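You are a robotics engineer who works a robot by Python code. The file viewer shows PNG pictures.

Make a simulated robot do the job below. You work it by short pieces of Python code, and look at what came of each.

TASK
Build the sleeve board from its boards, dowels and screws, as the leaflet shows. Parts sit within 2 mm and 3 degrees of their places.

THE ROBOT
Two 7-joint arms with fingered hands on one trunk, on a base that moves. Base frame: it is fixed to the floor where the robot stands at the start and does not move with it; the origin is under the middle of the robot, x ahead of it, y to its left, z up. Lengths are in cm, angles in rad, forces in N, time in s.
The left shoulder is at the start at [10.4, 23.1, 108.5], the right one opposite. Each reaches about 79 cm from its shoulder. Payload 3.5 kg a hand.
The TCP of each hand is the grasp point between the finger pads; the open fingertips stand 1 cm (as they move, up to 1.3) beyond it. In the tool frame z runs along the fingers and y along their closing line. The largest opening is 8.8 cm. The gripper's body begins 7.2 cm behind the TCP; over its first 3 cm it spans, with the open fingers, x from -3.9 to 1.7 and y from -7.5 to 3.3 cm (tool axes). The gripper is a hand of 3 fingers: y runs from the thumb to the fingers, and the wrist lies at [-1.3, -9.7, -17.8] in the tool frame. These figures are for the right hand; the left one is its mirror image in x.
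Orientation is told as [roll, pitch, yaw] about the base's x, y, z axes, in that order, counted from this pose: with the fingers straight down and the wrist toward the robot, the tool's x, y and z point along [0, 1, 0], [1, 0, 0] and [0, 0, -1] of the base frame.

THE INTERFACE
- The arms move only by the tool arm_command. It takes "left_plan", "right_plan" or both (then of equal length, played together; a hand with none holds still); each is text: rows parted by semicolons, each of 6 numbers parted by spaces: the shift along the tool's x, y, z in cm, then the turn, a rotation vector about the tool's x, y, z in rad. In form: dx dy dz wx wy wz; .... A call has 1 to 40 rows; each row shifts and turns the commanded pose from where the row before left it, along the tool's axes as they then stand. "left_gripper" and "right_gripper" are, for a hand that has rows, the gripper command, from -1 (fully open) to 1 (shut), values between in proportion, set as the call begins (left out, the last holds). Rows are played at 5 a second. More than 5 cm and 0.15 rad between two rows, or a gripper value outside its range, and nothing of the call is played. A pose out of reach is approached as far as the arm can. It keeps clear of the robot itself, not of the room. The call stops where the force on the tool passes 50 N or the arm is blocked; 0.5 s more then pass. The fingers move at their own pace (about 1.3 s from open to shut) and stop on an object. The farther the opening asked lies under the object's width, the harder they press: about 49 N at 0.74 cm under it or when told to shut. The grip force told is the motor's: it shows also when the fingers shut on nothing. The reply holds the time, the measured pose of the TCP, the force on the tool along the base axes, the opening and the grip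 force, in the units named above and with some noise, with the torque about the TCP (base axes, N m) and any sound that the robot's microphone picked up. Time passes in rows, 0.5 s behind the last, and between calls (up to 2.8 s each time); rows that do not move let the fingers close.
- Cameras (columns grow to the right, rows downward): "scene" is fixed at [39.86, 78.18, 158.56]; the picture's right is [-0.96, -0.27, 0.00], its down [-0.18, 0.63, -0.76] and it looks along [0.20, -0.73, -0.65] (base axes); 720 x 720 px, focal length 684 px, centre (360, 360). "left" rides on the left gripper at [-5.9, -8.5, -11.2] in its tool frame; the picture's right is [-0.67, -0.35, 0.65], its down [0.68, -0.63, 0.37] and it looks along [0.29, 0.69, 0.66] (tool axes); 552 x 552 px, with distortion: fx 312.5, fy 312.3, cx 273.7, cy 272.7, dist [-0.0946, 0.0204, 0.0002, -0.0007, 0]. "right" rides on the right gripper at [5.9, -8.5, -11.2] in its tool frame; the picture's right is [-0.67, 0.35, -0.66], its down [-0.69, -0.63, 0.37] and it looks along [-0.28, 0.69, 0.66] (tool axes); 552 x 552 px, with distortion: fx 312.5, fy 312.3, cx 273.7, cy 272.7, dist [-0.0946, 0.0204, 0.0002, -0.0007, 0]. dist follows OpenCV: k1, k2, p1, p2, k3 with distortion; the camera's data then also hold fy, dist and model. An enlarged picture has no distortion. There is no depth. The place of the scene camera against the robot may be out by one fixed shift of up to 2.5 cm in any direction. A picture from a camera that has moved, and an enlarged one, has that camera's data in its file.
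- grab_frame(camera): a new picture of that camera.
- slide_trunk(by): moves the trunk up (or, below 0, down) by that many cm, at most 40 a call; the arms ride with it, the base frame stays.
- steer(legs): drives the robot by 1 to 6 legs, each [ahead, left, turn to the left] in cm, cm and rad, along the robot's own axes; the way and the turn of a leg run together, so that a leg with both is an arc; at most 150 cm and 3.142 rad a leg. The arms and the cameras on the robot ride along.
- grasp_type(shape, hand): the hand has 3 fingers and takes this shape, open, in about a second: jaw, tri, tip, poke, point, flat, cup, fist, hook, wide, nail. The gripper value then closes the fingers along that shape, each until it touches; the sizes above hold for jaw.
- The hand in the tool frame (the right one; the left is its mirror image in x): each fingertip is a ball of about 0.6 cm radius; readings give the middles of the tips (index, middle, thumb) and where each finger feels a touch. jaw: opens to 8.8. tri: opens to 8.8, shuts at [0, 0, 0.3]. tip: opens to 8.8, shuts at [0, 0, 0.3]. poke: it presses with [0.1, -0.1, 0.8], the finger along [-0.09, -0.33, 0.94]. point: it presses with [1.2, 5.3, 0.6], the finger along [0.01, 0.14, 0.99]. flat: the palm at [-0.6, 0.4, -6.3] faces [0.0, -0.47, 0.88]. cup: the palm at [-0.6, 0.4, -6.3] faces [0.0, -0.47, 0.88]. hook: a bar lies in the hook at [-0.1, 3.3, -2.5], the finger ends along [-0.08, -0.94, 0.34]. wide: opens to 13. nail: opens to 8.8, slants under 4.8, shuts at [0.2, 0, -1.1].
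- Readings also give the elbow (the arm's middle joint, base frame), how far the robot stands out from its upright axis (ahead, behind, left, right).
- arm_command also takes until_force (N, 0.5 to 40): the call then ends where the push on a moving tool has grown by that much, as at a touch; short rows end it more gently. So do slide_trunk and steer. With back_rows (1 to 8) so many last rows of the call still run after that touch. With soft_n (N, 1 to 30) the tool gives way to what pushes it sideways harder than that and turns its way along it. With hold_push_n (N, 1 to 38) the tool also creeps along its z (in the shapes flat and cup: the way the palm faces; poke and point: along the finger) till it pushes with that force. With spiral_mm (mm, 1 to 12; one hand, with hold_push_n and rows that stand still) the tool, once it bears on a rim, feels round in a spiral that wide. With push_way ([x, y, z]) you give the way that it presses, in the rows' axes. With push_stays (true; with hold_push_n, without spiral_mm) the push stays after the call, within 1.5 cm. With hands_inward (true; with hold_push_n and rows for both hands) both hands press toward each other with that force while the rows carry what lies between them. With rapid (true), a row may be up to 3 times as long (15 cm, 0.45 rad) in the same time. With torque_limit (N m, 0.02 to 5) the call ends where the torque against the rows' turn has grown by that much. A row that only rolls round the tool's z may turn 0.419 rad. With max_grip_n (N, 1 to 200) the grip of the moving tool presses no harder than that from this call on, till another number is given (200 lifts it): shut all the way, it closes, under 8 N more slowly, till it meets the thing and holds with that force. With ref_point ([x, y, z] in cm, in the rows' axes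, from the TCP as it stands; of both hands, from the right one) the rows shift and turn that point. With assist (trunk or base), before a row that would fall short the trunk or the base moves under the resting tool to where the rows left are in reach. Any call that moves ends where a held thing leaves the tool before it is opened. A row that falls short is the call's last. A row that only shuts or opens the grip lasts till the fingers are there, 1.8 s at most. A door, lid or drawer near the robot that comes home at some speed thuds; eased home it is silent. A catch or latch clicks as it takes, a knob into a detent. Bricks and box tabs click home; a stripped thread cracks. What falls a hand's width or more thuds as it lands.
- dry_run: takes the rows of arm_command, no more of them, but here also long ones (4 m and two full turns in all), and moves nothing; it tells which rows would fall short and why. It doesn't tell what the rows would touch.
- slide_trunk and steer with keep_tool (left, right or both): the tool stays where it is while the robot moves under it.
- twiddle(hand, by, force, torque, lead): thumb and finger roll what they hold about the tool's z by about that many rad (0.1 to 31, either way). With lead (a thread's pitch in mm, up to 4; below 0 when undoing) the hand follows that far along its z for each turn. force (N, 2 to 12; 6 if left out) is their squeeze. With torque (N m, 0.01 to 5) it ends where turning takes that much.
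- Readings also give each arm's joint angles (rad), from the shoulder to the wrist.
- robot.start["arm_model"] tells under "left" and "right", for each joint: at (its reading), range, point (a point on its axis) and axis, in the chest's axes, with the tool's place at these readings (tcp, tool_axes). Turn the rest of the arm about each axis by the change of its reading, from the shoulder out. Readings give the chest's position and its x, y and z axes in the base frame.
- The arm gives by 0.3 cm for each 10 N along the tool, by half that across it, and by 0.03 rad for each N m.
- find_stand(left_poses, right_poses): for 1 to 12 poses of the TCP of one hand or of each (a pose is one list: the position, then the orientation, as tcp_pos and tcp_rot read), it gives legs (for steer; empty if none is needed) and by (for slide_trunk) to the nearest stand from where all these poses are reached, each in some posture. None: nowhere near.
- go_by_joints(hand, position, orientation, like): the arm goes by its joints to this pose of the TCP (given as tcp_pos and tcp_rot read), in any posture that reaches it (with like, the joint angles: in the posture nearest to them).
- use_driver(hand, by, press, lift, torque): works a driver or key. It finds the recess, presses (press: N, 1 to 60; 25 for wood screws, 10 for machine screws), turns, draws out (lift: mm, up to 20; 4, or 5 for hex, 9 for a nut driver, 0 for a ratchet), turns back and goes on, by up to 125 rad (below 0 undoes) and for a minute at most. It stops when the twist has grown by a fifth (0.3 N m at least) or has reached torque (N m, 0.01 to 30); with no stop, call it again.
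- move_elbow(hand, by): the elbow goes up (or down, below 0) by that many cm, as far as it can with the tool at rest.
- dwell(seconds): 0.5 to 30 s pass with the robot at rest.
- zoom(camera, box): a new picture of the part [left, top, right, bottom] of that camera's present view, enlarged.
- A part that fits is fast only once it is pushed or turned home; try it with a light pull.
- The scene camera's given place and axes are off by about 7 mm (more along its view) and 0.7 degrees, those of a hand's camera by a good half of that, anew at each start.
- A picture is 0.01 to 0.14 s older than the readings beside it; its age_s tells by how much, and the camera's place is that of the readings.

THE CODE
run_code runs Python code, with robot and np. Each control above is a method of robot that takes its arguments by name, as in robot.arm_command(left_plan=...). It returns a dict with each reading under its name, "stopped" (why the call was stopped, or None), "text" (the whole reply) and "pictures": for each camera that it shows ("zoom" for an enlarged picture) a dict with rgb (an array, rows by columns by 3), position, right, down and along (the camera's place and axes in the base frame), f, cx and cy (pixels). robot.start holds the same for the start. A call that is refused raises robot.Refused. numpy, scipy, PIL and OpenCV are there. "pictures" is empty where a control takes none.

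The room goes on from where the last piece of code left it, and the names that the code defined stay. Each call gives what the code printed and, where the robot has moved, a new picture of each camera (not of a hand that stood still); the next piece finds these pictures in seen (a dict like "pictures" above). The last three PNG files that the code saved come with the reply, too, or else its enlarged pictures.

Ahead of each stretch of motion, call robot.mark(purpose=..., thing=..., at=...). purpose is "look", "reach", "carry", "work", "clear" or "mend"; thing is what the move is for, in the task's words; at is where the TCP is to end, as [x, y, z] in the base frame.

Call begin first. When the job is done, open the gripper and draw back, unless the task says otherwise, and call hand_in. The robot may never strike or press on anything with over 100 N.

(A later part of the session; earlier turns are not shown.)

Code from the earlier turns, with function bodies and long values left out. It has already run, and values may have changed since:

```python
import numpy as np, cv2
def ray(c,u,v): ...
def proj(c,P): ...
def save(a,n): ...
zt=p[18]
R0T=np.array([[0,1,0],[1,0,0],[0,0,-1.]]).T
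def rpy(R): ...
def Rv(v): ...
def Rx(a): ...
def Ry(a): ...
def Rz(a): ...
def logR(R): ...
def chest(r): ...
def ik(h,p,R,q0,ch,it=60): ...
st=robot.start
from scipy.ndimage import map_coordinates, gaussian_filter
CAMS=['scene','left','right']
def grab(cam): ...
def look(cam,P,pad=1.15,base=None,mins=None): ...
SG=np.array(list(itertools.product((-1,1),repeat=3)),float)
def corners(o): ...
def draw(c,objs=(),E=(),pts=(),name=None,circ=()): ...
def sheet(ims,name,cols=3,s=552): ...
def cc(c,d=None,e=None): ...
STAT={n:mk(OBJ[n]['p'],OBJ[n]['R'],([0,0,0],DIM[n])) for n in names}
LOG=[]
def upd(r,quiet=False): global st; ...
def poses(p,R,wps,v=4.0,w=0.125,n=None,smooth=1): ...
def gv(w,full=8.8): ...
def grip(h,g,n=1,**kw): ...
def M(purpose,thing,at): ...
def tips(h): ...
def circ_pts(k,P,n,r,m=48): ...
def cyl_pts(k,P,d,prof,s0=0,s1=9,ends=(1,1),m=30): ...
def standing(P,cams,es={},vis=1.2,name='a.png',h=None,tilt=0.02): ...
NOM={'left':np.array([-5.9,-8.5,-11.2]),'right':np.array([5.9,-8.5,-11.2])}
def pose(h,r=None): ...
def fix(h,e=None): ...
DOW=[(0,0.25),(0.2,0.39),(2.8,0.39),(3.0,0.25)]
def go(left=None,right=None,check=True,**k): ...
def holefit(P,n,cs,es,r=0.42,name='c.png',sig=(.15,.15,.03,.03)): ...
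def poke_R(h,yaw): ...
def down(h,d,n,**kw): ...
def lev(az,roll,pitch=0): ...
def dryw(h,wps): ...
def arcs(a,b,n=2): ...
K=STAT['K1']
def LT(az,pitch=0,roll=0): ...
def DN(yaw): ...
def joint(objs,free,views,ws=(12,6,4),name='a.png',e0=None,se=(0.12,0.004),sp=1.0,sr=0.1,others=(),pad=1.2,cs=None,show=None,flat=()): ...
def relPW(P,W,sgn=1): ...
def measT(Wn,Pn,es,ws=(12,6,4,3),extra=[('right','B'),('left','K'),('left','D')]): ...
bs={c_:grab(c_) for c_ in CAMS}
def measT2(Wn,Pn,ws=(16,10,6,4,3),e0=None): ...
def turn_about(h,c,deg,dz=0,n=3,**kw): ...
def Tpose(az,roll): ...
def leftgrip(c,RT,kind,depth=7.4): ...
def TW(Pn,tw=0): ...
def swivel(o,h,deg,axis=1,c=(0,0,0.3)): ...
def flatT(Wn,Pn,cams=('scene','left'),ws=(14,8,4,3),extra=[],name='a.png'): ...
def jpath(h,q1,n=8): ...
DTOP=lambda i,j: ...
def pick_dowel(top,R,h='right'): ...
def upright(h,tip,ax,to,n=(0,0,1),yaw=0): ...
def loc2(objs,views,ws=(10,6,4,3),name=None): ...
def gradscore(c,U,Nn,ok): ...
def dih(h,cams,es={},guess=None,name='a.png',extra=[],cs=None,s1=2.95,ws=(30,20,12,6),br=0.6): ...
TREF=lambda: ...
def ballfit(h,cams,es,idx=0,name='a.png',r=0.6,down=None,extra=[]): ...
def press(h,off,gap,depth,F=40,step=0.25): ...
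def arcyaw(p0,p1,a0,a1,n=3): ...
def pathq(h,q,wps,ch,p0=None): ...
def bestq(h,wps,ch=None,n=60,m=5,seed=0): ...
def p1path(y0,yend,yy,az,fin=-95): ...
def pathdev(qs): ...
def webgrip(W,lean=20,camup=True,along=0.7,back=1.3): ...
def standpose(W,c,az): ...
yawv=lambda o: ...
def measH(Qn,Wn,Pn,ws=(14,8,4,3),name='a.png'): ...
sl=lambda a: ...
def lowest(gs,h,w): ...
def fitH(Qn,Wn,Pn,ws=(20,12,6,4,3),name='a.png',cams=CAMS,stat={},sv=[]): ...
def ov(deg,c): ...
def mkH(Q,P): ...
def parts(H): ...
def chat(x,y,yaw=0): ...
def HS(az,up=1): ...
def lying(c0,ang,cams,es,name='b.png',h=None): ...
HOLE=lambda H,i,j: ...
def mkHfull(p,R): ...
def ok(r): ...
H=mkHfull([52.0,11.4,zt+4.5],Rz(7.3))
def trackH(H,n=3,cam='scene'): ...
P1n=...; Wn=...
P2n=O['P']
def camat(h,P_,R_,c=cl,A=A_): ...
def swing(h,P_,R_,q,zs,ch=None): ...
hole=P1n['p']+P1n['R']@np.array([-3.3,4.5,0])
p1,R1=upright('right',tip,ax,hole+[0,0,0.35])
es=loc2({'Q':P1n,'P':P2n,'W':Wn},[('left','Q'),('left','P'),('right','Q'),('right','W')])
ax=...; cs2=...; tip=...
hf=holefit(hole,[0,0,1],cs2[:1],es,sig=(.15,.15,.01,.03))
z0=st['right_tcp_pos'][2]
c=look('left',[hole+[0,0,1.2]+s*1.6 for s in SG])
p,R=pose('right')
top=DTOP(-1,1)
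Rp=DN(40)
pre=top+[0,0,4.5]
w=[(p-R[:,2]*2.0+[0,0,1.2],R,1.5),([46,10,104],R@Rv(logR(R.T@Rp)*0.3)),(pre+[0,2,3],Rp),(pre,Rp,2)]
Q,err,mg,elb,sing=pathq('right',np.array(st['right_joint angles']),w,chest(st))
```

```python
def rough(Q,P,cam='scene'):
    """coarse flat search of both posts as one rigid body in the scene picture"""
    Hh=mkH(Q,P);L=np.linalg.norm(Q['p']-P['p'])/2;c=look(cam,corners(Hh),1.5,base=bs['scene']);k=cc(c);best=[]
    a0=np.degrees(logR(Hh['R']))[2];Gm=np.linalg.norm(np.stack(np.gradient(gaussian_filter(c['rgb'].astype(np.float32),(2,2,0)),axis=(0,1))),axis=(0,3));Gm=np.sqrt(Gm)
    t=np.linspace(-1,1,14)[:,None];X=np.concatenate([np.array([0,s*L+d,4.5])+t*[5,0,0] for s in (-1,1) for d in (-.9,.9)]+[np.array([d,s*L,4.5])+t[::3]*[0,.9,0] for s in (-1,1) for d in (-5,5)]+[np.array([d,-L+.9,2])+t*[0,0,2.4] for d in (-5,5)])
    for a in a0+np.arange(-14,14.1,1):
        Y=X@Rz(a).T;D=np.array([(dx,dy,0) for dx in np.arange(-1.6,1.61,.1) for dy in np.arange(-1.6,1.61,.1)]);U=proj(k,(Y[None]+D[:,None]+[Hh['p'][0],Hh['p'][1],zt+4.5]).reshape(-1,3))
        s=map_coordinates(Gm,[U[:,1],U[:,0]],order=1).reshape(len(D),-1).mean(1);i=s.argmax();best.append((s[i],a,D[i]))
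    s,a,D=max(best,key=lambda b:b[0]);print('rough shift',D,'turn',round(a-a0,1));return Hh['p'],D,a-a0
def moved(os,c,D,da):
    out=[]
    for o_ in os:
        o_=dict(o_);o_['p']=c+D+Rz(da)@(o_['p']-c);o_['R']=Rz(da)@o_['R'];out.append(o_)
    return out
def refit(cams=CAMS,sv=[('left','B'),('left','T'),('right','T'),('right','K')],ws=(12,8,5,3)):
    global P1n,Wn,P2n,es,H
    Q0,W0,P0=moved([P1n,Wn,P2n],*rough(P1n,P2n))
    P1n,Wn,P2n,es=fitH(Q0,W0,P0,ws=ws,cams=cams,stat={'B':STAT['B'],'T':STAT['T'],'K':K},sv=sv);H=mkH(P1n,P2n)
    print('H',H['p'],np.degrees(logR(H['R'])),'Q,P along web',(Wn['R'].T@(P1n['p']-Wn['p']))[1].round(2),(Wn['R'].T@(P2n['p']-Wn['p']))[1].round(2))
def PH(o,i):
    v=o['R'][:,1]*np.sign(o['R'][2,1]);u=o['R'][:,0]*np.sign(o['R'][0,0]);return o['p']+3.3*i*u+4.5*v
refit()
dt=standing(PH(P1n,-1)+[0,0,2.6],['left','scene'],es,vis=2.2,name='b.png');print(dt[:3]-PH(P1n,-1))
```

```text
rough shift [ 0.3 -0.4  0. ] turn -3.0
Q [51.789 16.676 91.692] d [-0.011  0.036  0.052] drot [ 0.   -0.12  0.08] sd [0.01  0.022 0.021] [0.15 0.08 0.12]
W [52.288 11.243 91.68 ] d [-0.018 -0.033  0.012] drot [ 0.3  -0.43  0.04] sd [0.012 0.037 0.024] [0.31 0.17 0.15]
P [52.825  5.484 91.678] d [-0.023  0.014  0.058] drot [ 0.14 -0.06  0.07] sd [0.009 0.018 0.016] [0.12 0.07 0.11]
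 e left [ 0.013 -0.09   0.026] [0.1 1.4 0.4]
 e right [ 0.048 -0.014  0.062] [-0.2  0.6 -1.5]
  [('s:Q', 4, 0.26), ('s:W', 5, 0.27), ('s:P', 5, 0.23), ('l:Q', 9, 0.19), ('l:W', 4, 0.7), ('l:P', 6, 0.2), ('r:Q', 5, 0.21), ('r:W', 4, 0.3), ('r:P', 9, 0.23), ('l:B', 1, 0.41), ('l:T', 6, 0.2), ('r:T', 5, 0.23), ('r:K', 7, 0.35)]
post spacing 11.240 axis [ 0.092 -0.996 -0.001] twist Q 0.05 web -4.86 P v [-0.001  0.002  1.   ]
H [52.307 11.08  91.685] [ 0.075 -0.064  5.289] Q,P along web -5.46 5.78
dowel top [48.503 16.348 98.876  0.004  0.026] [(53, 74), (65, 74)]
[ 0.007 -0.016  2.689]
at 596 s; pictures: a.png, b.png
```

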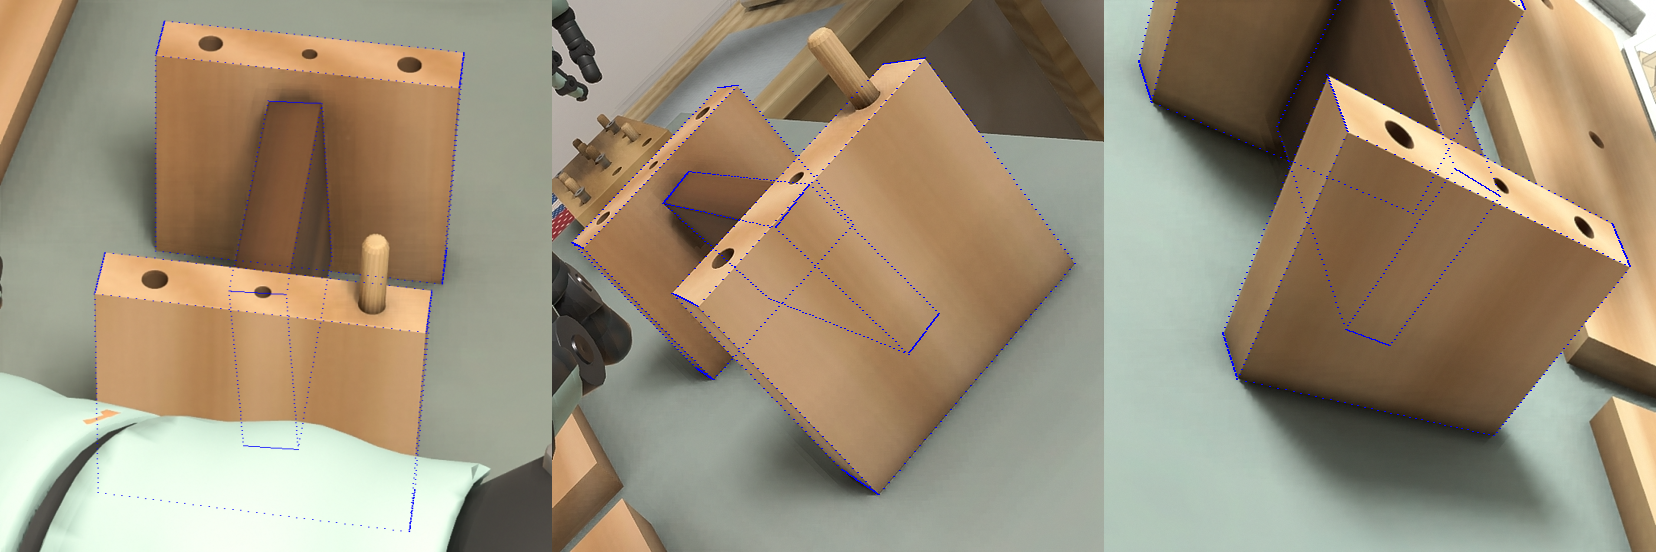

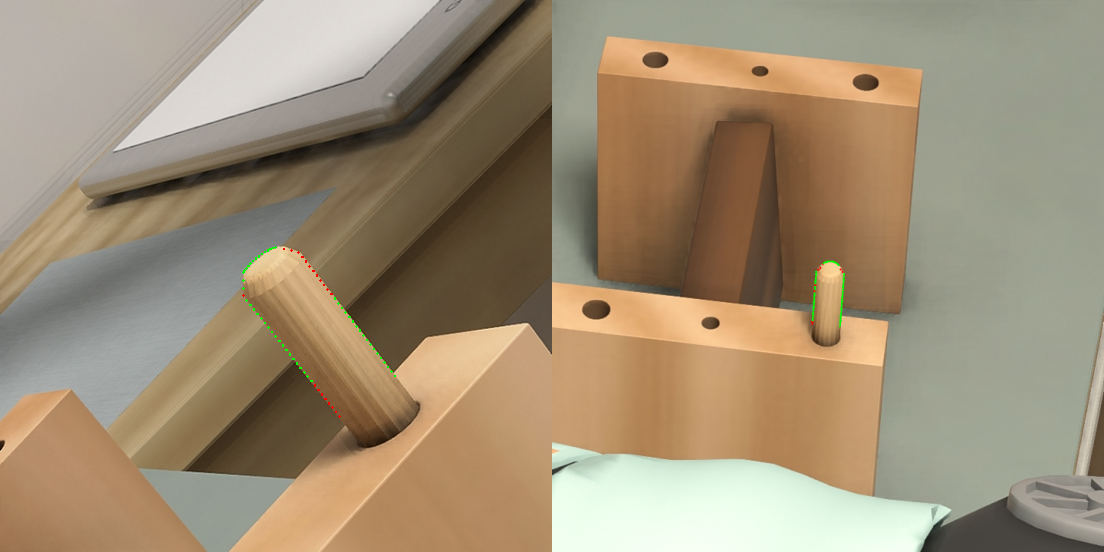

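```python
BALL={'left':np.array([-0.12,0.04,0.32]),'right':np.array([0.12,0.04,0.32])}
def poke_to(top,yaw,via=None,h='left',right=None,**k):
    R=poke_R(h,yaw);pt=np.array(top)+[0,0,0.6+0.45]-R@BALL[h];p,R0=pose(h);d=p-pt;d[2]=0;d/=np.linalg.norm(d)
    w=[(pt+d*2.5+[0,0,1.3],R),(pt,R,1.2)]
    if via: w=via+w
    M('reach','dowel',pt);return ok(go(**{h:w},still=1,**({'right':right} if right else {}),**k))
poke_to(dt[:3],-105)
es=loc2({'Q':P1n,'P':P2n,'W':Wn,'T':STAT['T'],'K':K},[('left','Q'),('left','P'),('left','W'),('right','P'),('right','T'),('right','K')]);fix('left',es['left'])
b=ballfit('left',['left'],es,extra=[dt[:3]-[0,0,1]]);p,R=pose('left');print(p+R@BALL['left']-dt[:3],b-dt[:3])
```

```text
rows 8
t 598.0 stopped: None
  left [48.53, 16.55, 100.11] [  -5.4  -19.1 -103.9] F [0.7, 0.8, -1.3] M [-0.01, -0.02, -0.02] w 0.01 gf 0.1 elb [33.47, 48.21, 121.96] q [ 2.28  1.21 -2.04  1.76 -0.34  1.19  1.29]
  | left joints allow a turn about the tool's z of: [5.236, -1.047]
  | stops so far: 3
 e left [-0.067 -0.078 -0.117] [-0.1 -0.6 -0.3]
 e right [ 0.033 -0.009  0.062] [ 0.   1.  -1.2]
  [('l:Q', 7, 0.23), ('l:P', 3, 0.22), ('l:W', 3, 0.31), ('r:P', 9, 0.33), ('r:T', 5, 0.17), ('r:K', 7, 0.29)]
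est left [ 48.511  16.74  100.183] [  -5.49  -19.27 -103.86] read [48.53, 16.55, 100.11]
ball [48.407 16.637 99.598] model [ 48.305  17.218 100.006] [(22, 40)] in tool [-0.019 -0.076  0.599]
[-0.171  0.293  1.031] [-0.096  0.289  0.722]
at 598 s; pictures: scene, left, a.png
```

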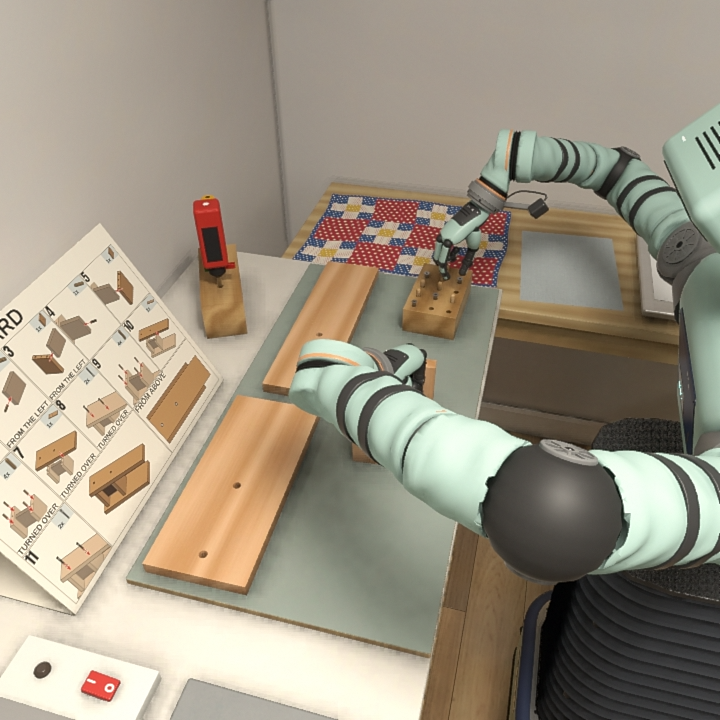

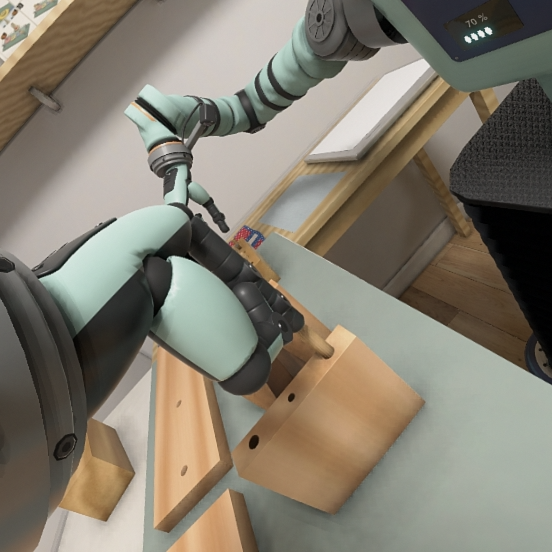

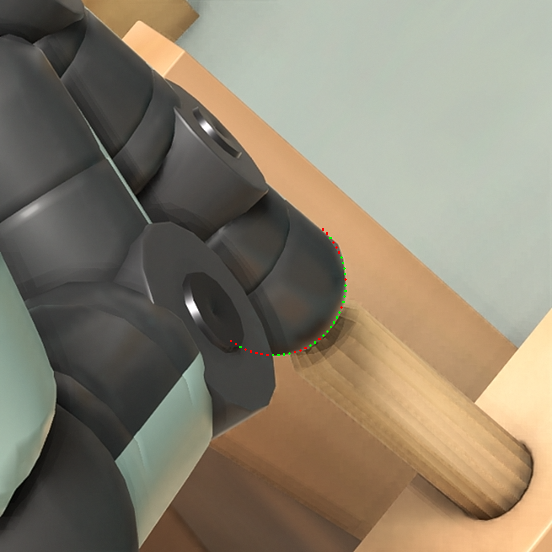

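```python
p,R=pose('left');c=look('left',[dt[:3]+s*1.1+[0,0,0.3] for s in SG],mins=50);k=cc(c,None,es['left'])
def ballcirc(im,k,b,col):
    n=b-k['position'];n/=np.linalg.norm(n);X,U,N_=circ_pts(k,b,n,0.6,80)
    for q_ in U: cv2.circle(im,(int(q_[0]),int(q_[1])),1,col,-1)
im=(255*(c['rgb']/255.)**0.6).astype(np.uint8).copy()
ballcirc(im,k,p+R@BALL['left'],(255,0,0));ballcirc(im,k,b,(0,255,0));ballcirc(im,k,tips('left')[0],(0,0,255))
X,U,N_=cyl_pts(k,dt[:3],[0,0,-1],DOW,0.05,2.6,(1,0))
for q_ in U: cv2.circle(im,(int(q_[0]),int(q_[1])),1,(255,255,0),-1)
save(cv2.resize(im,(1000,1000)),'a.png');print(st['left_fingertips'],k['position'],(b-k['position'])/np.linalg.norm(b-k['position']))
print([(l['clock'],l['left_fingertips'][0],l['left_grip_width']) for l in LOG if l.get('left_shape')=='poke'][:12])
```

```text
[[-0.31, -0.45, 0.06], [0.76, -0.3, -4.04], [-0.5, -0.34, -3.42]] [ 47.071  30.199 108.595] [ 0.082 -0.831 -0.551]
[(281.9, [-0.03, 0.65, 0.47], 0.01), (285.4, [-0.18, 0.01, 0.34], 0.01), (286.7, [-0.18, 0.01, 0.34], 0.01), (291.7, [-0.18, 0.01, 0.34], 0.01), (293.5, [-0.18, 0.01, 0.34], 0.01), (297.7, [-0.13, 0.31, 0.27], 0.01), (299.1, [-0.12, 0.4, 0.3], 0.01), (300.7, [-0.06, 0.54, 0.38], 0.01), (302.7, [-0.17, -0.21, 0.17], 0.01), (305.4, [-0.23, -0.04, 0.29], 0.01), (342.8, [-0.19, 0.44, 0.38], 0.0), (345.5, [-0.07, 0.04, 0.28], 0.0)]
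at 598 s; pictures: a.png
```

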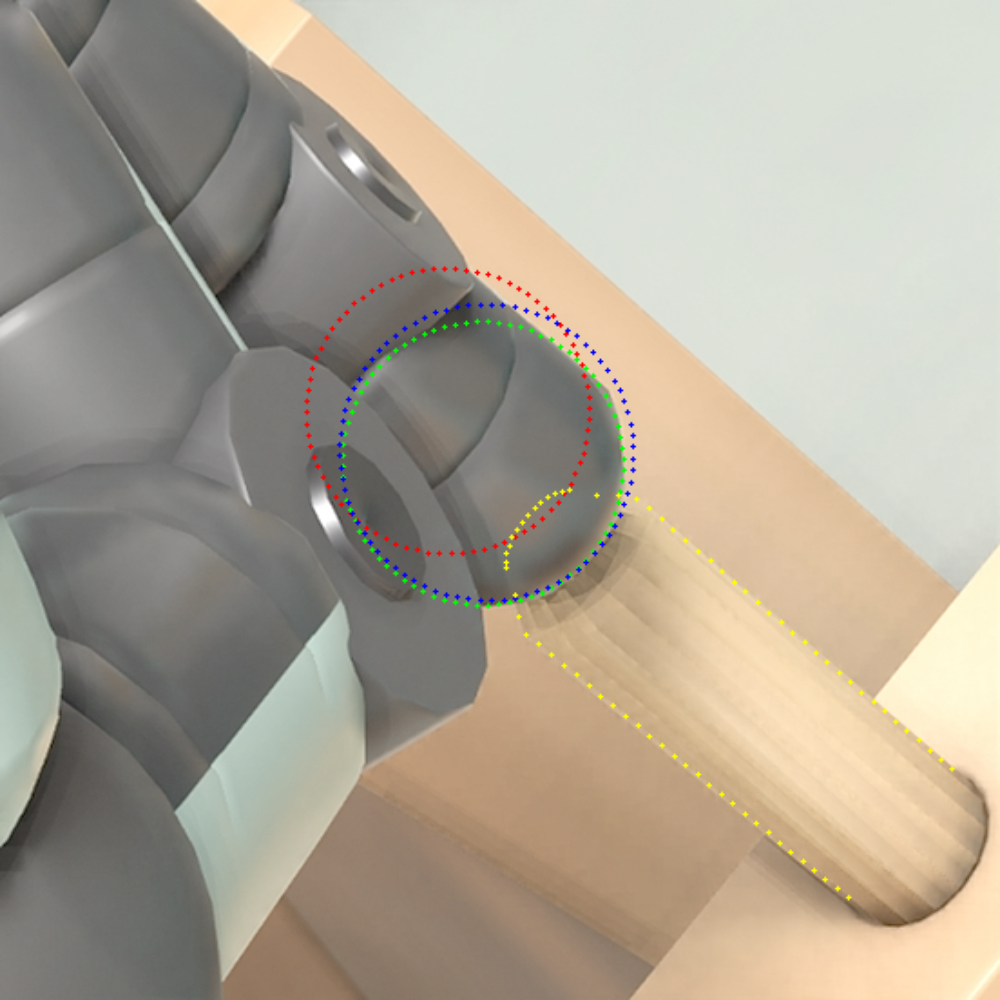

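```python
def ball(h,es,cams=None,name='a.png',extra=[]):
    """fingertip: ray from the camera, depth from the reading"""
    b=ballfit(h,cams or [h],es,name=name,extra=extra);t=tips(h)[0]
    if cams and len(cams)>1: return b
    k=cc(grab(h),None,es[h]);d=b-k['position'];d/=np.linalg.norm(d);return k['position']+d*((t-k['position'])@d)
b=ball('left',es,name=None);off=b-dt[:3];print(off)
p,R=pose('left');ok(go(left=[(p+[-off[0],-off[1]+0.08,-0.1],R,0.5)],smooth=0,still=1,check=False))
es=loc2({'Q':P1n,'P':P2n,'W':Wn},[('left','Q'),('left','P'),('left','W')]);fix('left',es['left'])
b=ball('left',es,extra=[dt[:3]-[0,0,1]]);off=b-dt[:3];print(off,st['left_fingertips'][0])
```

```text
ball [48.398 16.734 99.668] model [ 48.305  17.218 100.006] [(22, 40)] in tool [-0.06  -0.14   0.505]
[-0.154  0.881  1.12 ]
rows 3
t 598.7 stopped: None
  left [48.73, 15.85, 100.06] [  -5.6  -19.1 -103.9] F [0.2, 0.2, 1.2] M [-0.01, 0.02, -0.03] w 0.01 gf 0.1 elb [33.94, 47.49, 122.35] q [ 2.28  1.19 -2.03  1.75 -0.33  1.17  1.3 ]
  | left joints allow a turn about the tool's z of: [5.236, -1.047]
  | stops so far: 3
 e left [ 0.083 -0.047 -0.144] [ 0.1  0.2 -0.6]
  [('l:Q', 7, 0.24), ('l:P', 3, 0.24), ('l:W', 3, 0.2)]
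est left [ 48.646  15.938 100.122] [  -5.63  -19.17 -103.85] read [48.73, 15.85, 100.06]
ball [48.533 15.944 99.617] model [48.441 16.417 99.946] [(26, 40)] in tool [-0.064 -0.145  0.492]
[-0.017  0.078  1.063] [-0.31, -0.45, 0.06]
at 599 s; pictures: scene, left, a.png
```

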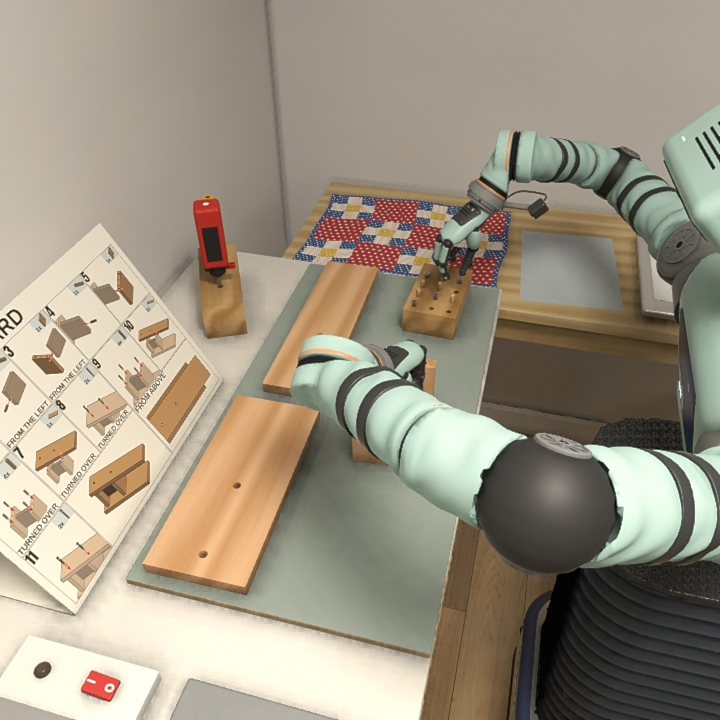

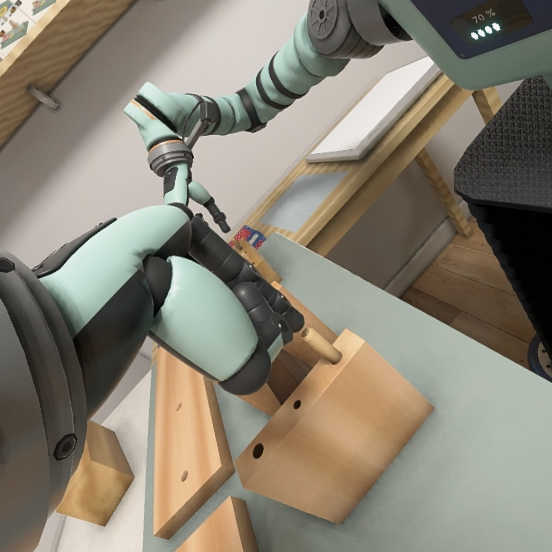

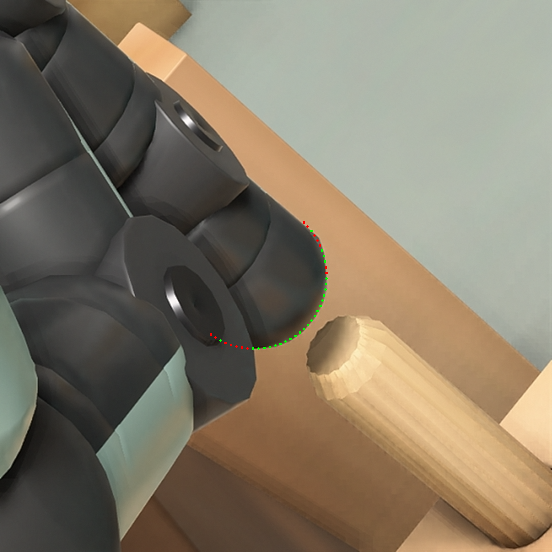

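```python
M('work','dowel',pose('left')[0]-[0,0,2])
r=ok(press('left',[0,0],0.42,1.59+1.3,F=36));print('ball bottom over post',tips('left')[0][2]-0.6-zt-9)
M('clear','dowel',[57,22,102])
RLw=Rz(-105)@Ry(-10)@poke_R('left',0);PLw=np.array([59,23,100.5])
p,R=pose('left');ok(go(left=[(p+[0,0,3],R,2),(PLw,RLw)],still=1))
refit()
dt=standing(PH(P1n,-1)+[0,0,1.1],['left','scene'],es,vis=0.9,name='b.png');print(dt[:3]-PH(P1n,-1))
```

```text
t 602.0 stopped: None
  left [48.59, 15.85, 96.85] [  -5.4  -19.1 -103.9] F [0.0, -1.0, 3.0] M [0.03, 0.02, 0.0] w 0.01 gf 0.0 elb [34.56, 47.39, 121.0] q [ 2.23  1.17 -2.06  1.77 -0.3   1.11  1.25]
  | left_touch: [[-0.24, 0.01, 0.66], -, -]
  | left joints allow a turn about the tool's z of: [5.236, -1.047]
  | stops so far: 3
[-0.19, 0.2, 0.29]
ball bottom over post -0.1154482179922951
rows 8
t 604.4 stopped: None
  left [59.06, 22.96, 100.26] [  -5.7  -29.4 -104. ] F [-0.7, -0.2, -0.5] M [-0.03, 0.03, 0.0] w 0.01 gf 0.2 elb [38.27, 45.77, 116.46] q [ 2.02  1.04 -1.95  1.09 -0.43  1.79  0.89]
  | left joints allow a turn about the tool's z of: [0.524, -1.396]
  | stops so far: 3
rough shift [-0.3  0.5  0. ] turn -4.0
Q [51.884 17.225 91.675] d [ 0.003  0.027 -0.017] drot [-0.03  0.02  0.48] sd [0.007 0.022 0.021] [0.15 0.07 0.12]
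W [52.041 11.79  91.684] d [0.042 0.045 0.004] drot [-0.07 -0.94  0.56] sd [0.013 0.037 0.026] [0.37 0.17 0.16]
P [52.24   6.    91.667] d [ 0.106  0.039 -0.011] drot [-0.04  0.03  0.49] sd [0.006 0.018 0.016] [0.12 0.06 0.11]
 e left [-0.092 -0.001 -0.1  ] [-0.6  1.1 -0.3]
 e right [ 0.053 -0.02   0.07 ] [-0.6  0.5 -1.4]
  [('s:Q', 7, 0.36), ('s:W', 5, 0.34), ('s:P', 9, 0.21), ('l:Q', 9, 0.25), ('l:W', 4, 0.61), ('l:P', 5, 0.18), ('r:Q', 5, 0.33), ('r:W', 3, 0.24), ('r:P', 9, 0.25), ('l:B', 3, 0.16), ('l:T', 4, 0.07), ('r:T', 5, 0.15), ('r:K', 7, 0.37)]
post spacing 11.230 axis [ 0.032 -0.999 -0.001] twist Q 0.06 web -3.89 P v [-0.     0.002  1.   ]
H [52.062 11.612 91.671] [ 0.042 -0.039  1.817] Q,P along web -5.44 5.79
dowel top [48.576 17.111 97.378 -0.001  0.007] [(34, 74), (34, 74)]
[-0.004 -0.007  1.206]
at 604 s; pictures: scene, left, a.png, b.png
```

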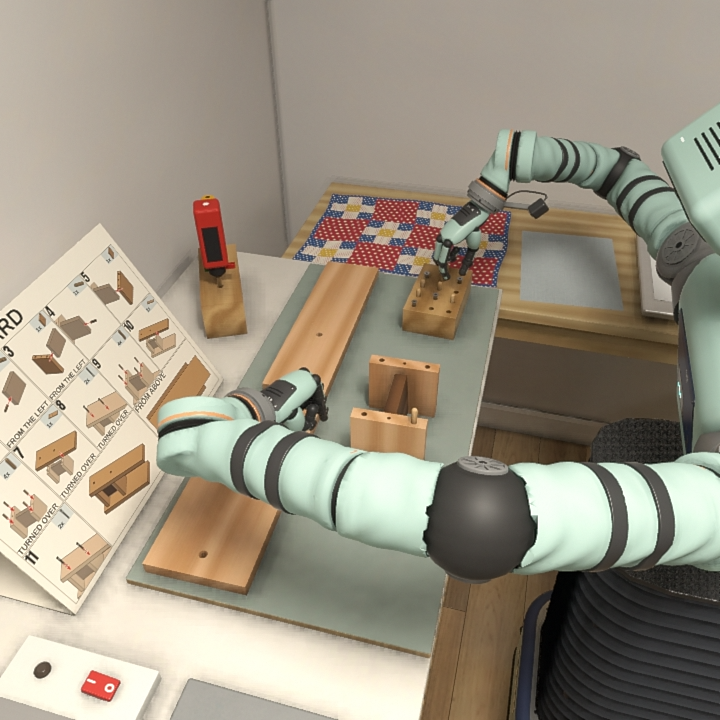

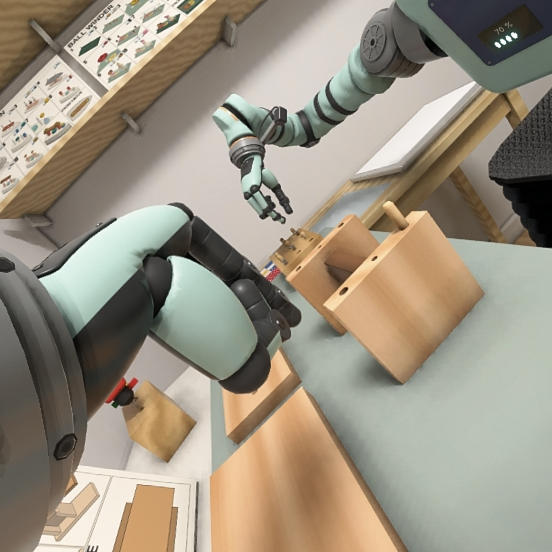

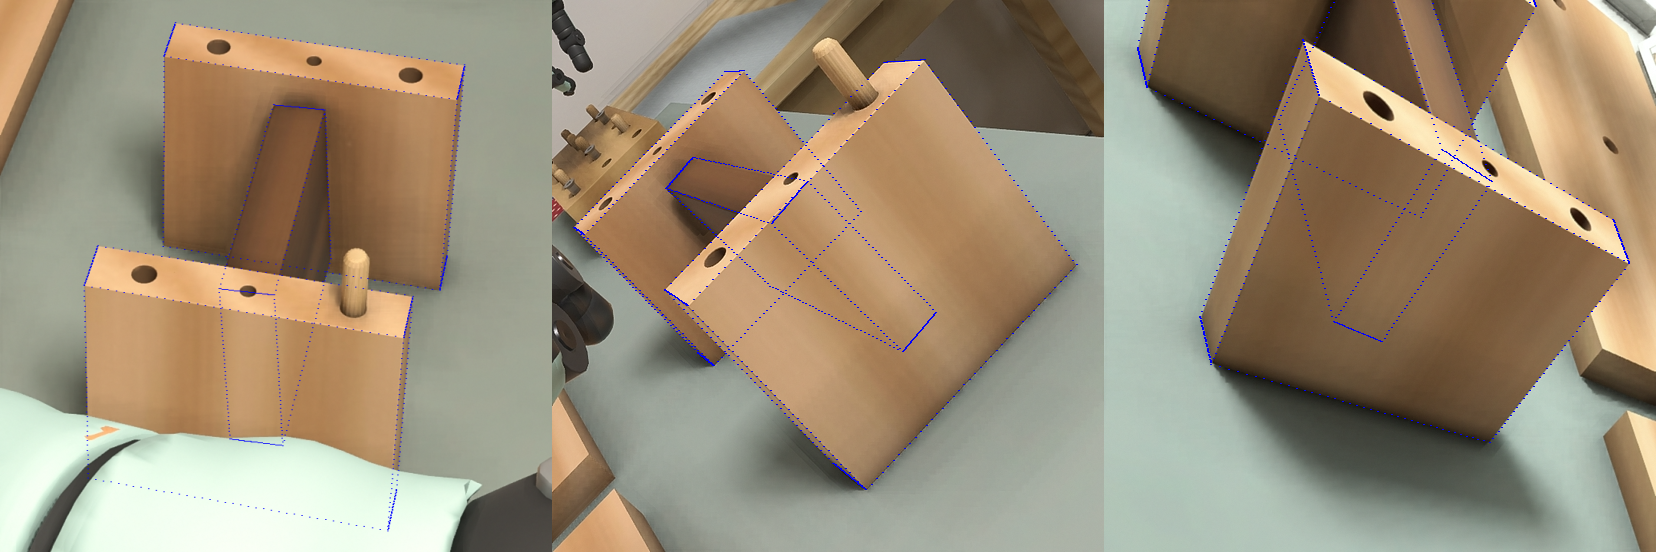

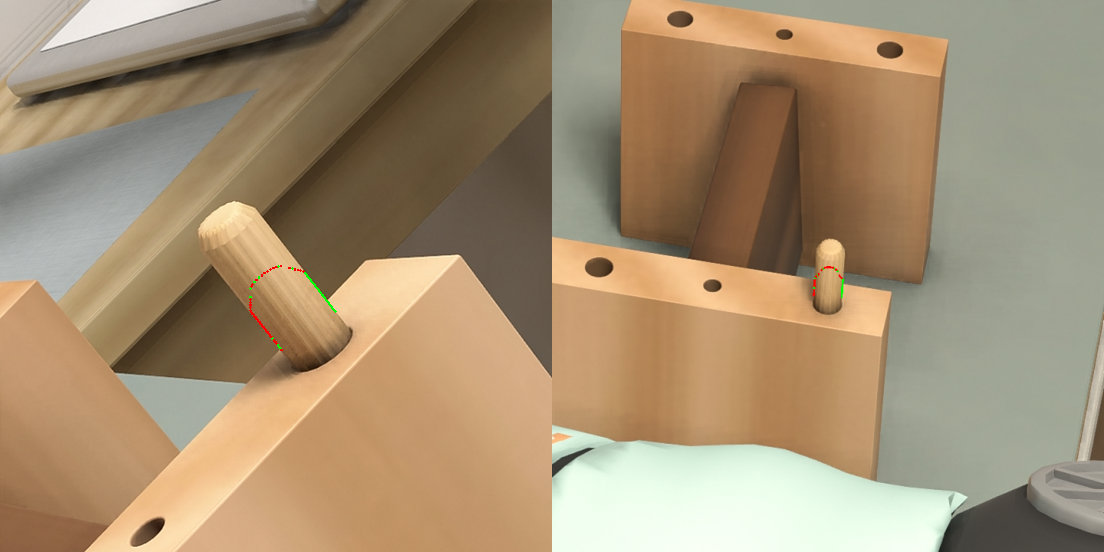

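```python
dt=standing(PH(P1n,-1)+[0,0,2.15],['left','scene'],es,vis=1.8,name=None);print(dt[:3]-PH(P1n,-1),st['left_fingertips'])
M('mend','dowel',dt[:3])
r=upd(robot.grasp_type(shape='flat',hand='left'),True);print(st['left_fingertips'])
PALM={'left':np.array([0.6,0.4,-6.3]),'right':np.array([-0.6,0.4,-6.3])};PN=np.array([0,-0.47,0.88]);PN/=np.linalg.norm(PN)
print('tips beyond palm plane',(np.array(st['left_fingertips'])-PALM['left'])@PN)
p,R=pose('left');pp=p+R@PALM['left'];print(pp,R@PN)
cs=[look(c,[pp+s*9 for s in SG]) for c in ('scene','right')];sheet([draw(c,pts=[pp]+list(tips('left'))) for c in cs],'a.png',s=720)
```

```text
dowel top [48.576 17.107 98.482  0.005  0.017] [(44, 74), (64, 74)]
[-0.004 -0.011  2.311] [[-0.2, 0.15, 0.26], [0.76, -0.3, -4.04], [-0.44, -0.26, -3.39]]
[[-0.76, 7.88, -1.71], [0.94, 8.3, -1.01], [-3.65, 4.49, -3.71]]
tips beyond palm plane [0.525 0.944 0.358]
[ 60.896  25.252 105.862] [-0.089  0.003 -0.996]
at 605 s; pictures: scene, a.png
```

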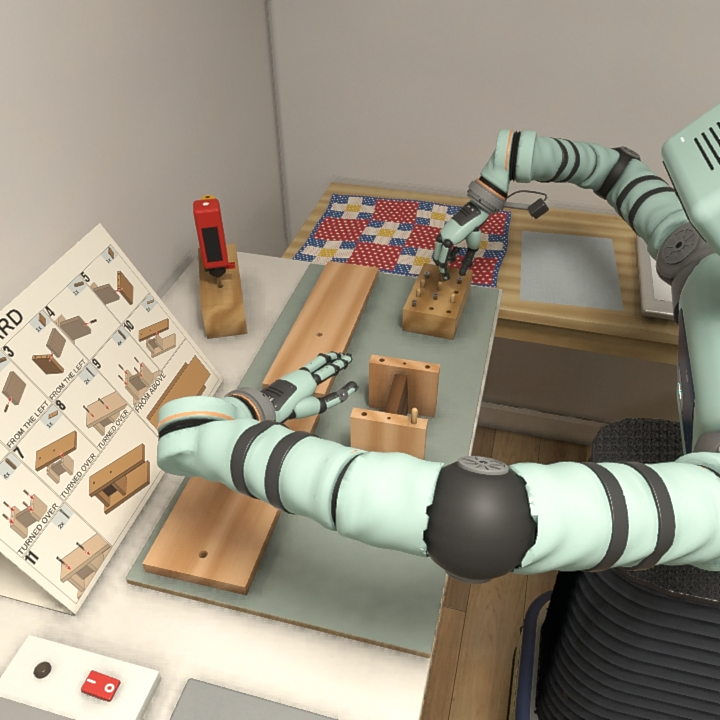

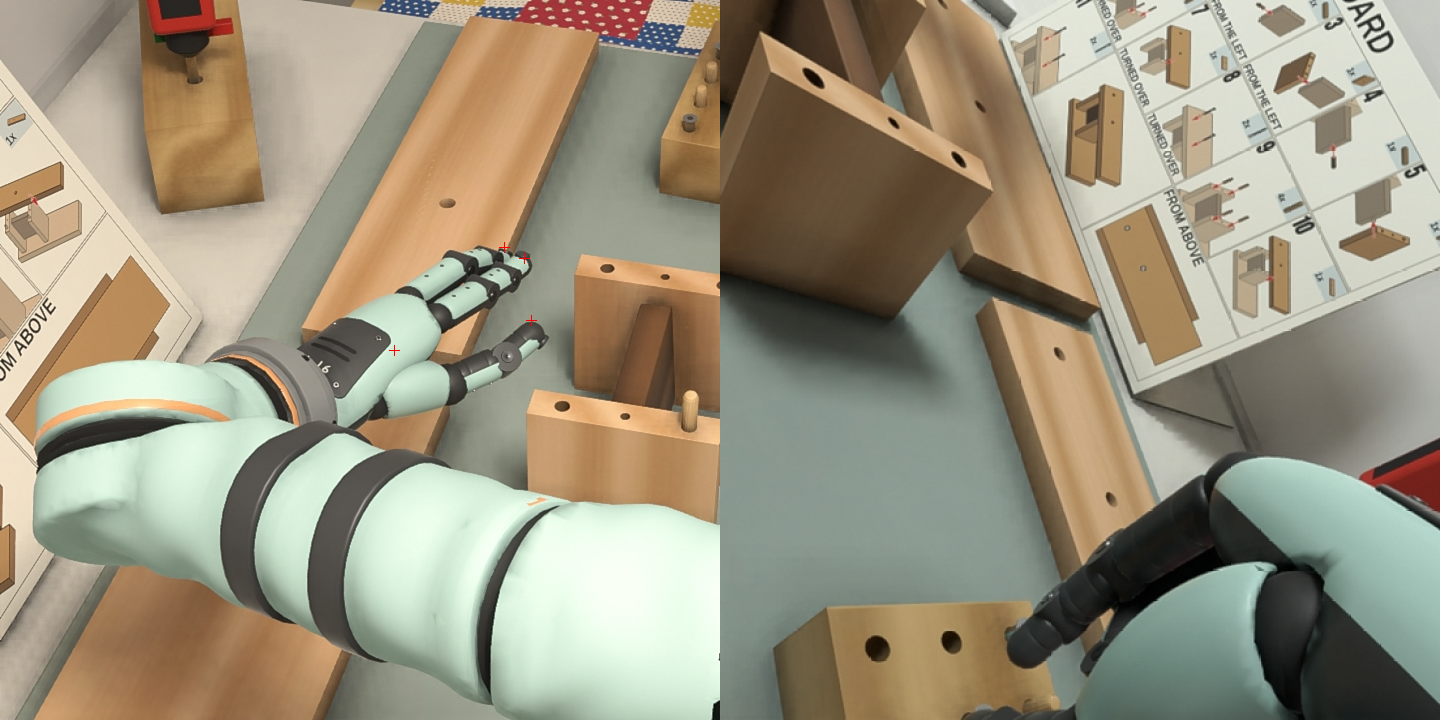

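```python
c=grab('left');draw(c,pts=[pp]+list(tips('left')),name='a.png')
def palm_R(h,yaw,up=0):
    ax=np.cross(PN,[0,0,1.]);Q=Rv(ax/np.linalg.norm(ax)*np.arccos(PN[2]));return Rz(yaw)@Ry(-up)@R0T@Q
for yaw in (-105,-80,-60,-45):
    R_=palm_R('left',yaw,3);print(yaw,np.degrees(rpy(R_)).round(1))
    for o_,i in ((P1n,-1),(P1n,1),(P2n,-1),(P2n,1)):
        pt=PH(o_,i)+[0,0,1.1]-R_@PALM['left'];q,e,pts=ik('left',pt,R_,np.array(st['left_joint angles']),chest(st))
        print('   ',PH(o_,i).round(1),'cam',(pt+R_@NOM['left']).round(1),'tips',(pt+R_@np.array(st['left_fingertips'])[1]).round(1),(pt+R_@np.array(st['left_fingertips'])[2]).round(1),'wr',pts[5].round(1),'elb',pts[3].round(),q.round(2),'%.3f'%e)
```

```text
-105 [   0.   -31.1 -105. ]
    [48.6 17.1 96.2] cam [44.9 28.6 96.9] tips [46.5  7.9 96.8] [43.2 13.5 97.2] wr [ 53.   31.  101.9] elb [ 36.  50. 115.] [ 1.95  1.2  -1.93  1.85 -0.12  0.95  0.98] 0.000
    [55.2 17.3 96.2] cam [51.5 28.8 96.9] tips [53.   8.1 96.8] [49.8 13.8 97.2] wr [ 59.6  31.2 101.9] elb [ 38.  47. 114.] [ 1.92  1.06 -1.91  1.52 -0.18  1.17  0.93] 0.000
    [48.9  5.9 96.2] cam [45.3 17.4 96.9] tips [46.8 -3.4 96.8] [43.6  2.3 97.2] wr [ 53.4  19.8 101.9] elb [ 41.  42. 114.] [ 1.96  0.91 -1.84  1.76  0.02  0.71  1.1 ] 0.000
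    [55.5  6.1 96.2] cam [51.9 17.6 96.9] tips [53.4 -3.1 96.8] [50.2  2.5 97.2] wr [ 60.   20.  101.9] elb [ 42.  39. 113.] [ 1.94  0.8  -1.85  1.43 -0.07  0.97  1.06] 0.000
-80 [  0.  -31.1 -80. ]
    [48.6 17.1 96.2] cam [40.4 26.  96.9] tips [50.6  7.8 96.8] [45.2 11.6 97.2] wr [ 46.7  31.6 101.9] elb [ 33.  53. 115.] [ 1.88  1.35 -1.84  2.12  0.2   0.32  1.14] 0.000
    [55.2 17.3 96.2] cam [47.  26.2 96.9] tips [57.2  8.  96.8] [51.8 11.8 97.2] wr [ 53.3  31.8 101.9] elb [ 35.  50. 114.] [ 1.9   1.23 -1.87  1.83  0.13  0.52  1.15] 0.000
    [48.9  5.9 96.2] cam [40.8 14.8 96.9] tips [50.9 -3.4 96.8] [45.6  0.4 97.2] wr [ 47.1  20.4 101.9] elb [ 39.  46. 113.] [ 1.85  1.02 -1.7   2.04  0.31  0.02  1.29] 0.000
    [55.5  6.1 96.2] cam [47.4 15.  96.9] tips [57.5 -3.2 96.8] [52.2  0.6 97.2] wr [ 53.7  20.6 101.9] elb [ 40.  43. 113.] [ 1.91  0.94 -1.77  1.76  0.24  0.27  1.27] 0.000
-60 [  0.  -31.1 -60. ]
    [48.6 17.1 96.2] cam [37.9 22.7 96.9] tips [53.6  9.1 96.8] [47.3 10.8 97.2] wr [ 41.9  30.1 101.9] elb [ 31.  55. 111.] [ 1.61  1.4  -1.52  2.31  0.35 -0.26  1.36] 0.000
    [55.2 17.3 96.2] cam [44.5 22.9 96.9] tips [60.2  9.3 96.8] [53.9 11.  97.2] wr [ 48.5  30.3 101.9] elb [ 34.  53. 112.] [ 1.74  1.3  -1.65  2.05  0.35 -0.06  1.3 ] 0.000
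    [48.9  5.9 96.2] cam [38.2 11.4 96.9] tips [54.  -2.2 96.8] [47.7 -0.4 97.2] wr [ 42.2  18.9 101.9] elb [ 39.  46. 110.] [ 1.73  1.01 -1.54  2.2   0.39 -0.59  1.59] 0.000
    [55.5  6.1 96.2] cam [44.8 11.7 96.9] tips [60.6 -1.9 96.8] [54.3 -0.2 97.2] wr [ 48.8  19.1 101.9] elb [ 40.  45. 111.] [ 1.79  0.97 -1.6   1.95  0.39 -0.33  1.49] 0.000
-45 [  0.  -31.1 -45. ]
    [48.6 17.1 96.2] cam [36.8 19.7 96.9] tips [55.5 10.6 96.8] [49.  10.7 97.2] wr [ 38.8  27.9 101.9] elb [ 32.  55. 110.] [ 1.59  1.36 -1.5   2.42  0.33 -0.71  1.71] 0.000
    [55.2 17.3 96.2] cam [43.4 19.9 96.9] tips [62.1 10.9 96.8] [55.6 10.9 97.2] wr [ 45.3  28.1 101.9] elb [ 34.  53. 110.] [ 1.64  1.29 -1.52  2.17  0.36 -0.51  1.59] 0.000
    [48.9  5.9 96.2] cam [37.2  8.5 96.9] tips [55.9 -0.6 96.8] [49.4 -0.5 97.2] wr [ 39.1  16.7 101.9] elb [ 40.  44. 110.] [ 1.75  0.94 -1.55  2.28  0.47 -1.04  1.89] 0.000
    [55.5  6.1 96.2] cam [43.8  8.7 96.9] tips [62.5 -0.4 96.8] [56.  -0.3 97.2] wr [ 45.7  16.9 101.9] elb [ 41.  44. 110.] [ 1.77  0.93 -1.57  2.04  0.44 -0.77  1.76] 0.000
at 605 s; pictures: a.png
```

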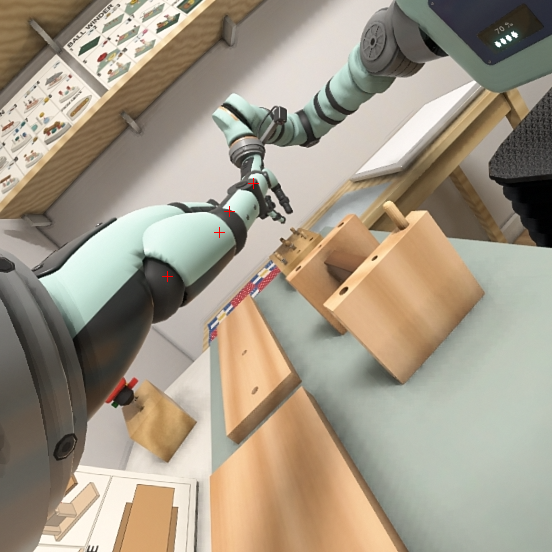

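```python
def palm_R(h,yaw,up=3,roll=8):
    ax=np.cross(PN,[0,0,1.]);Q=Rv(ax/np.linalg.norm(ax)*np.arccos(PN[2]));return Rz(yaw)@Ry(-up)@Rx(-roll if h=='left' else roll)@R0T@Q
R_=palm_R('left',-105);pt=dt[:3]+[0,0,1.2]-R_@PALM['left']
print('rel palm',(np.array(st['left_fingertips'])-PALM['left'])@R_.T,R_@(NOM['left']-PALM['left']))
M('reach','dowel',pt)
ok(go(left=[(pt+[1.5,1,1.5],R_),(pt,R_,1.5)],still=1))
p,R=pose('left');print(p+R@PALM['left']-dt[:3])
c=look('left',[dt[:3]+s*3 for s in SG]);draw(c,pts=[p+R@PALM['left'],dt[:3]],name='a.png')
```

```text
rel palm [[-3.64  -8.099  0.128]
 [-2.26  -9.228 -0.486]
 [-5.358 -3.543  0.49 ]] [-3.56  11.513  0.5  ]
rows 9
t 607.3 stopped: None
  left [46.47, 14.65, 94.14] [  -9.2  -31.  -100.7] F [0.3, -0.3, -0.5] M [0.02, 0.0, 0.01] w 0.01 gf 0.1 elb [35.42, 49.24, 116.98] q [ 2.04  1.2  -1.97  1.84 -0.13  1.05  1.1 ]
  | left joints allow a turn about the tool's z of: [5.061, -1.396]
  | stops so far: 3
[-0.015  0.008  1.113]
at 607 s; pictures: scene, left, a.png
```

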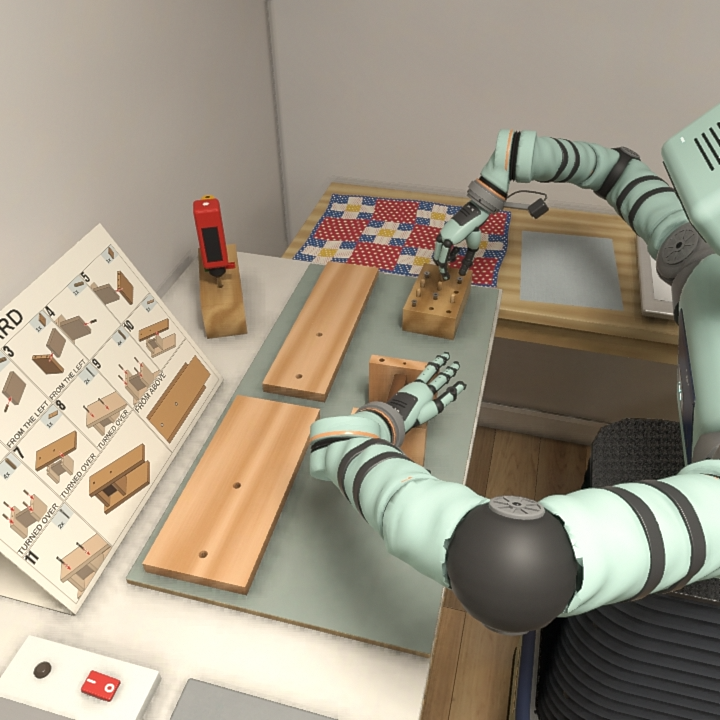

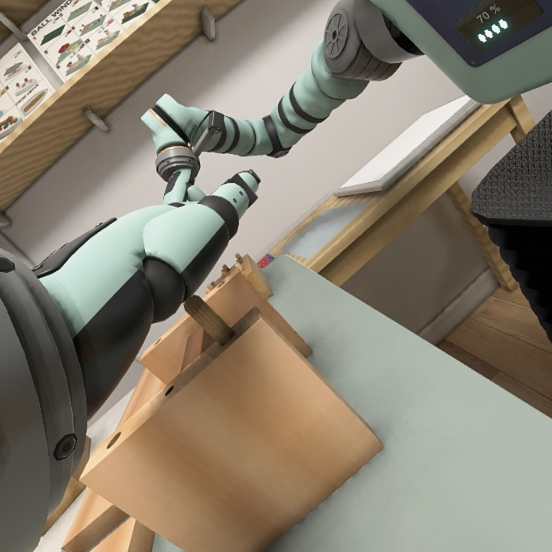

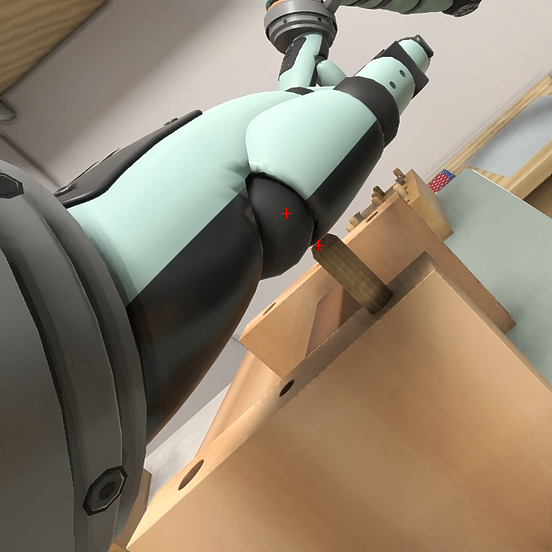

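```python
c=look('left',[dt[:3]+s*1.0 for s in SG],mins=80);im=(255*(c['rgb']/255.)**0.55).astype(np.uint8);save(cv2.resize(im,(900,900),interpolation=cv2.INTER_CUBIC),'a.png')
# thumb base ball: apparent size/direction
c0=grab('left');k=cc(c0);o_,d_=ray(k,166,277);R=pose('left')[1];print('ray in tool',R.T@(o_-pose('left')[0]),R.T@d_)
for L in (7,8,9,10,11,12): X=o_+L*d_;print(L,(X-dt[:3]).round(2),'radius',round(L*24/312/ (1+((166-274)/312)**2),2))
```

```text
ray in tool [ -5.863  -9.086 -11.698] [0.503 0.758 0.415]
7 [-1.53  5.48  1.47] radius 0.48
8 [-1.28  4.51  1.44] radius 0.55
9 [-1.02  3.54  1.41] radius 0.62
10 [-0.77  2.58  1.38] radius 0.69
11 [-0.51  1.61  1.35] radius 0.76
12 [-0.26  0.64  1.32] radius 0.82
at 607 s; pictures: a.png
```

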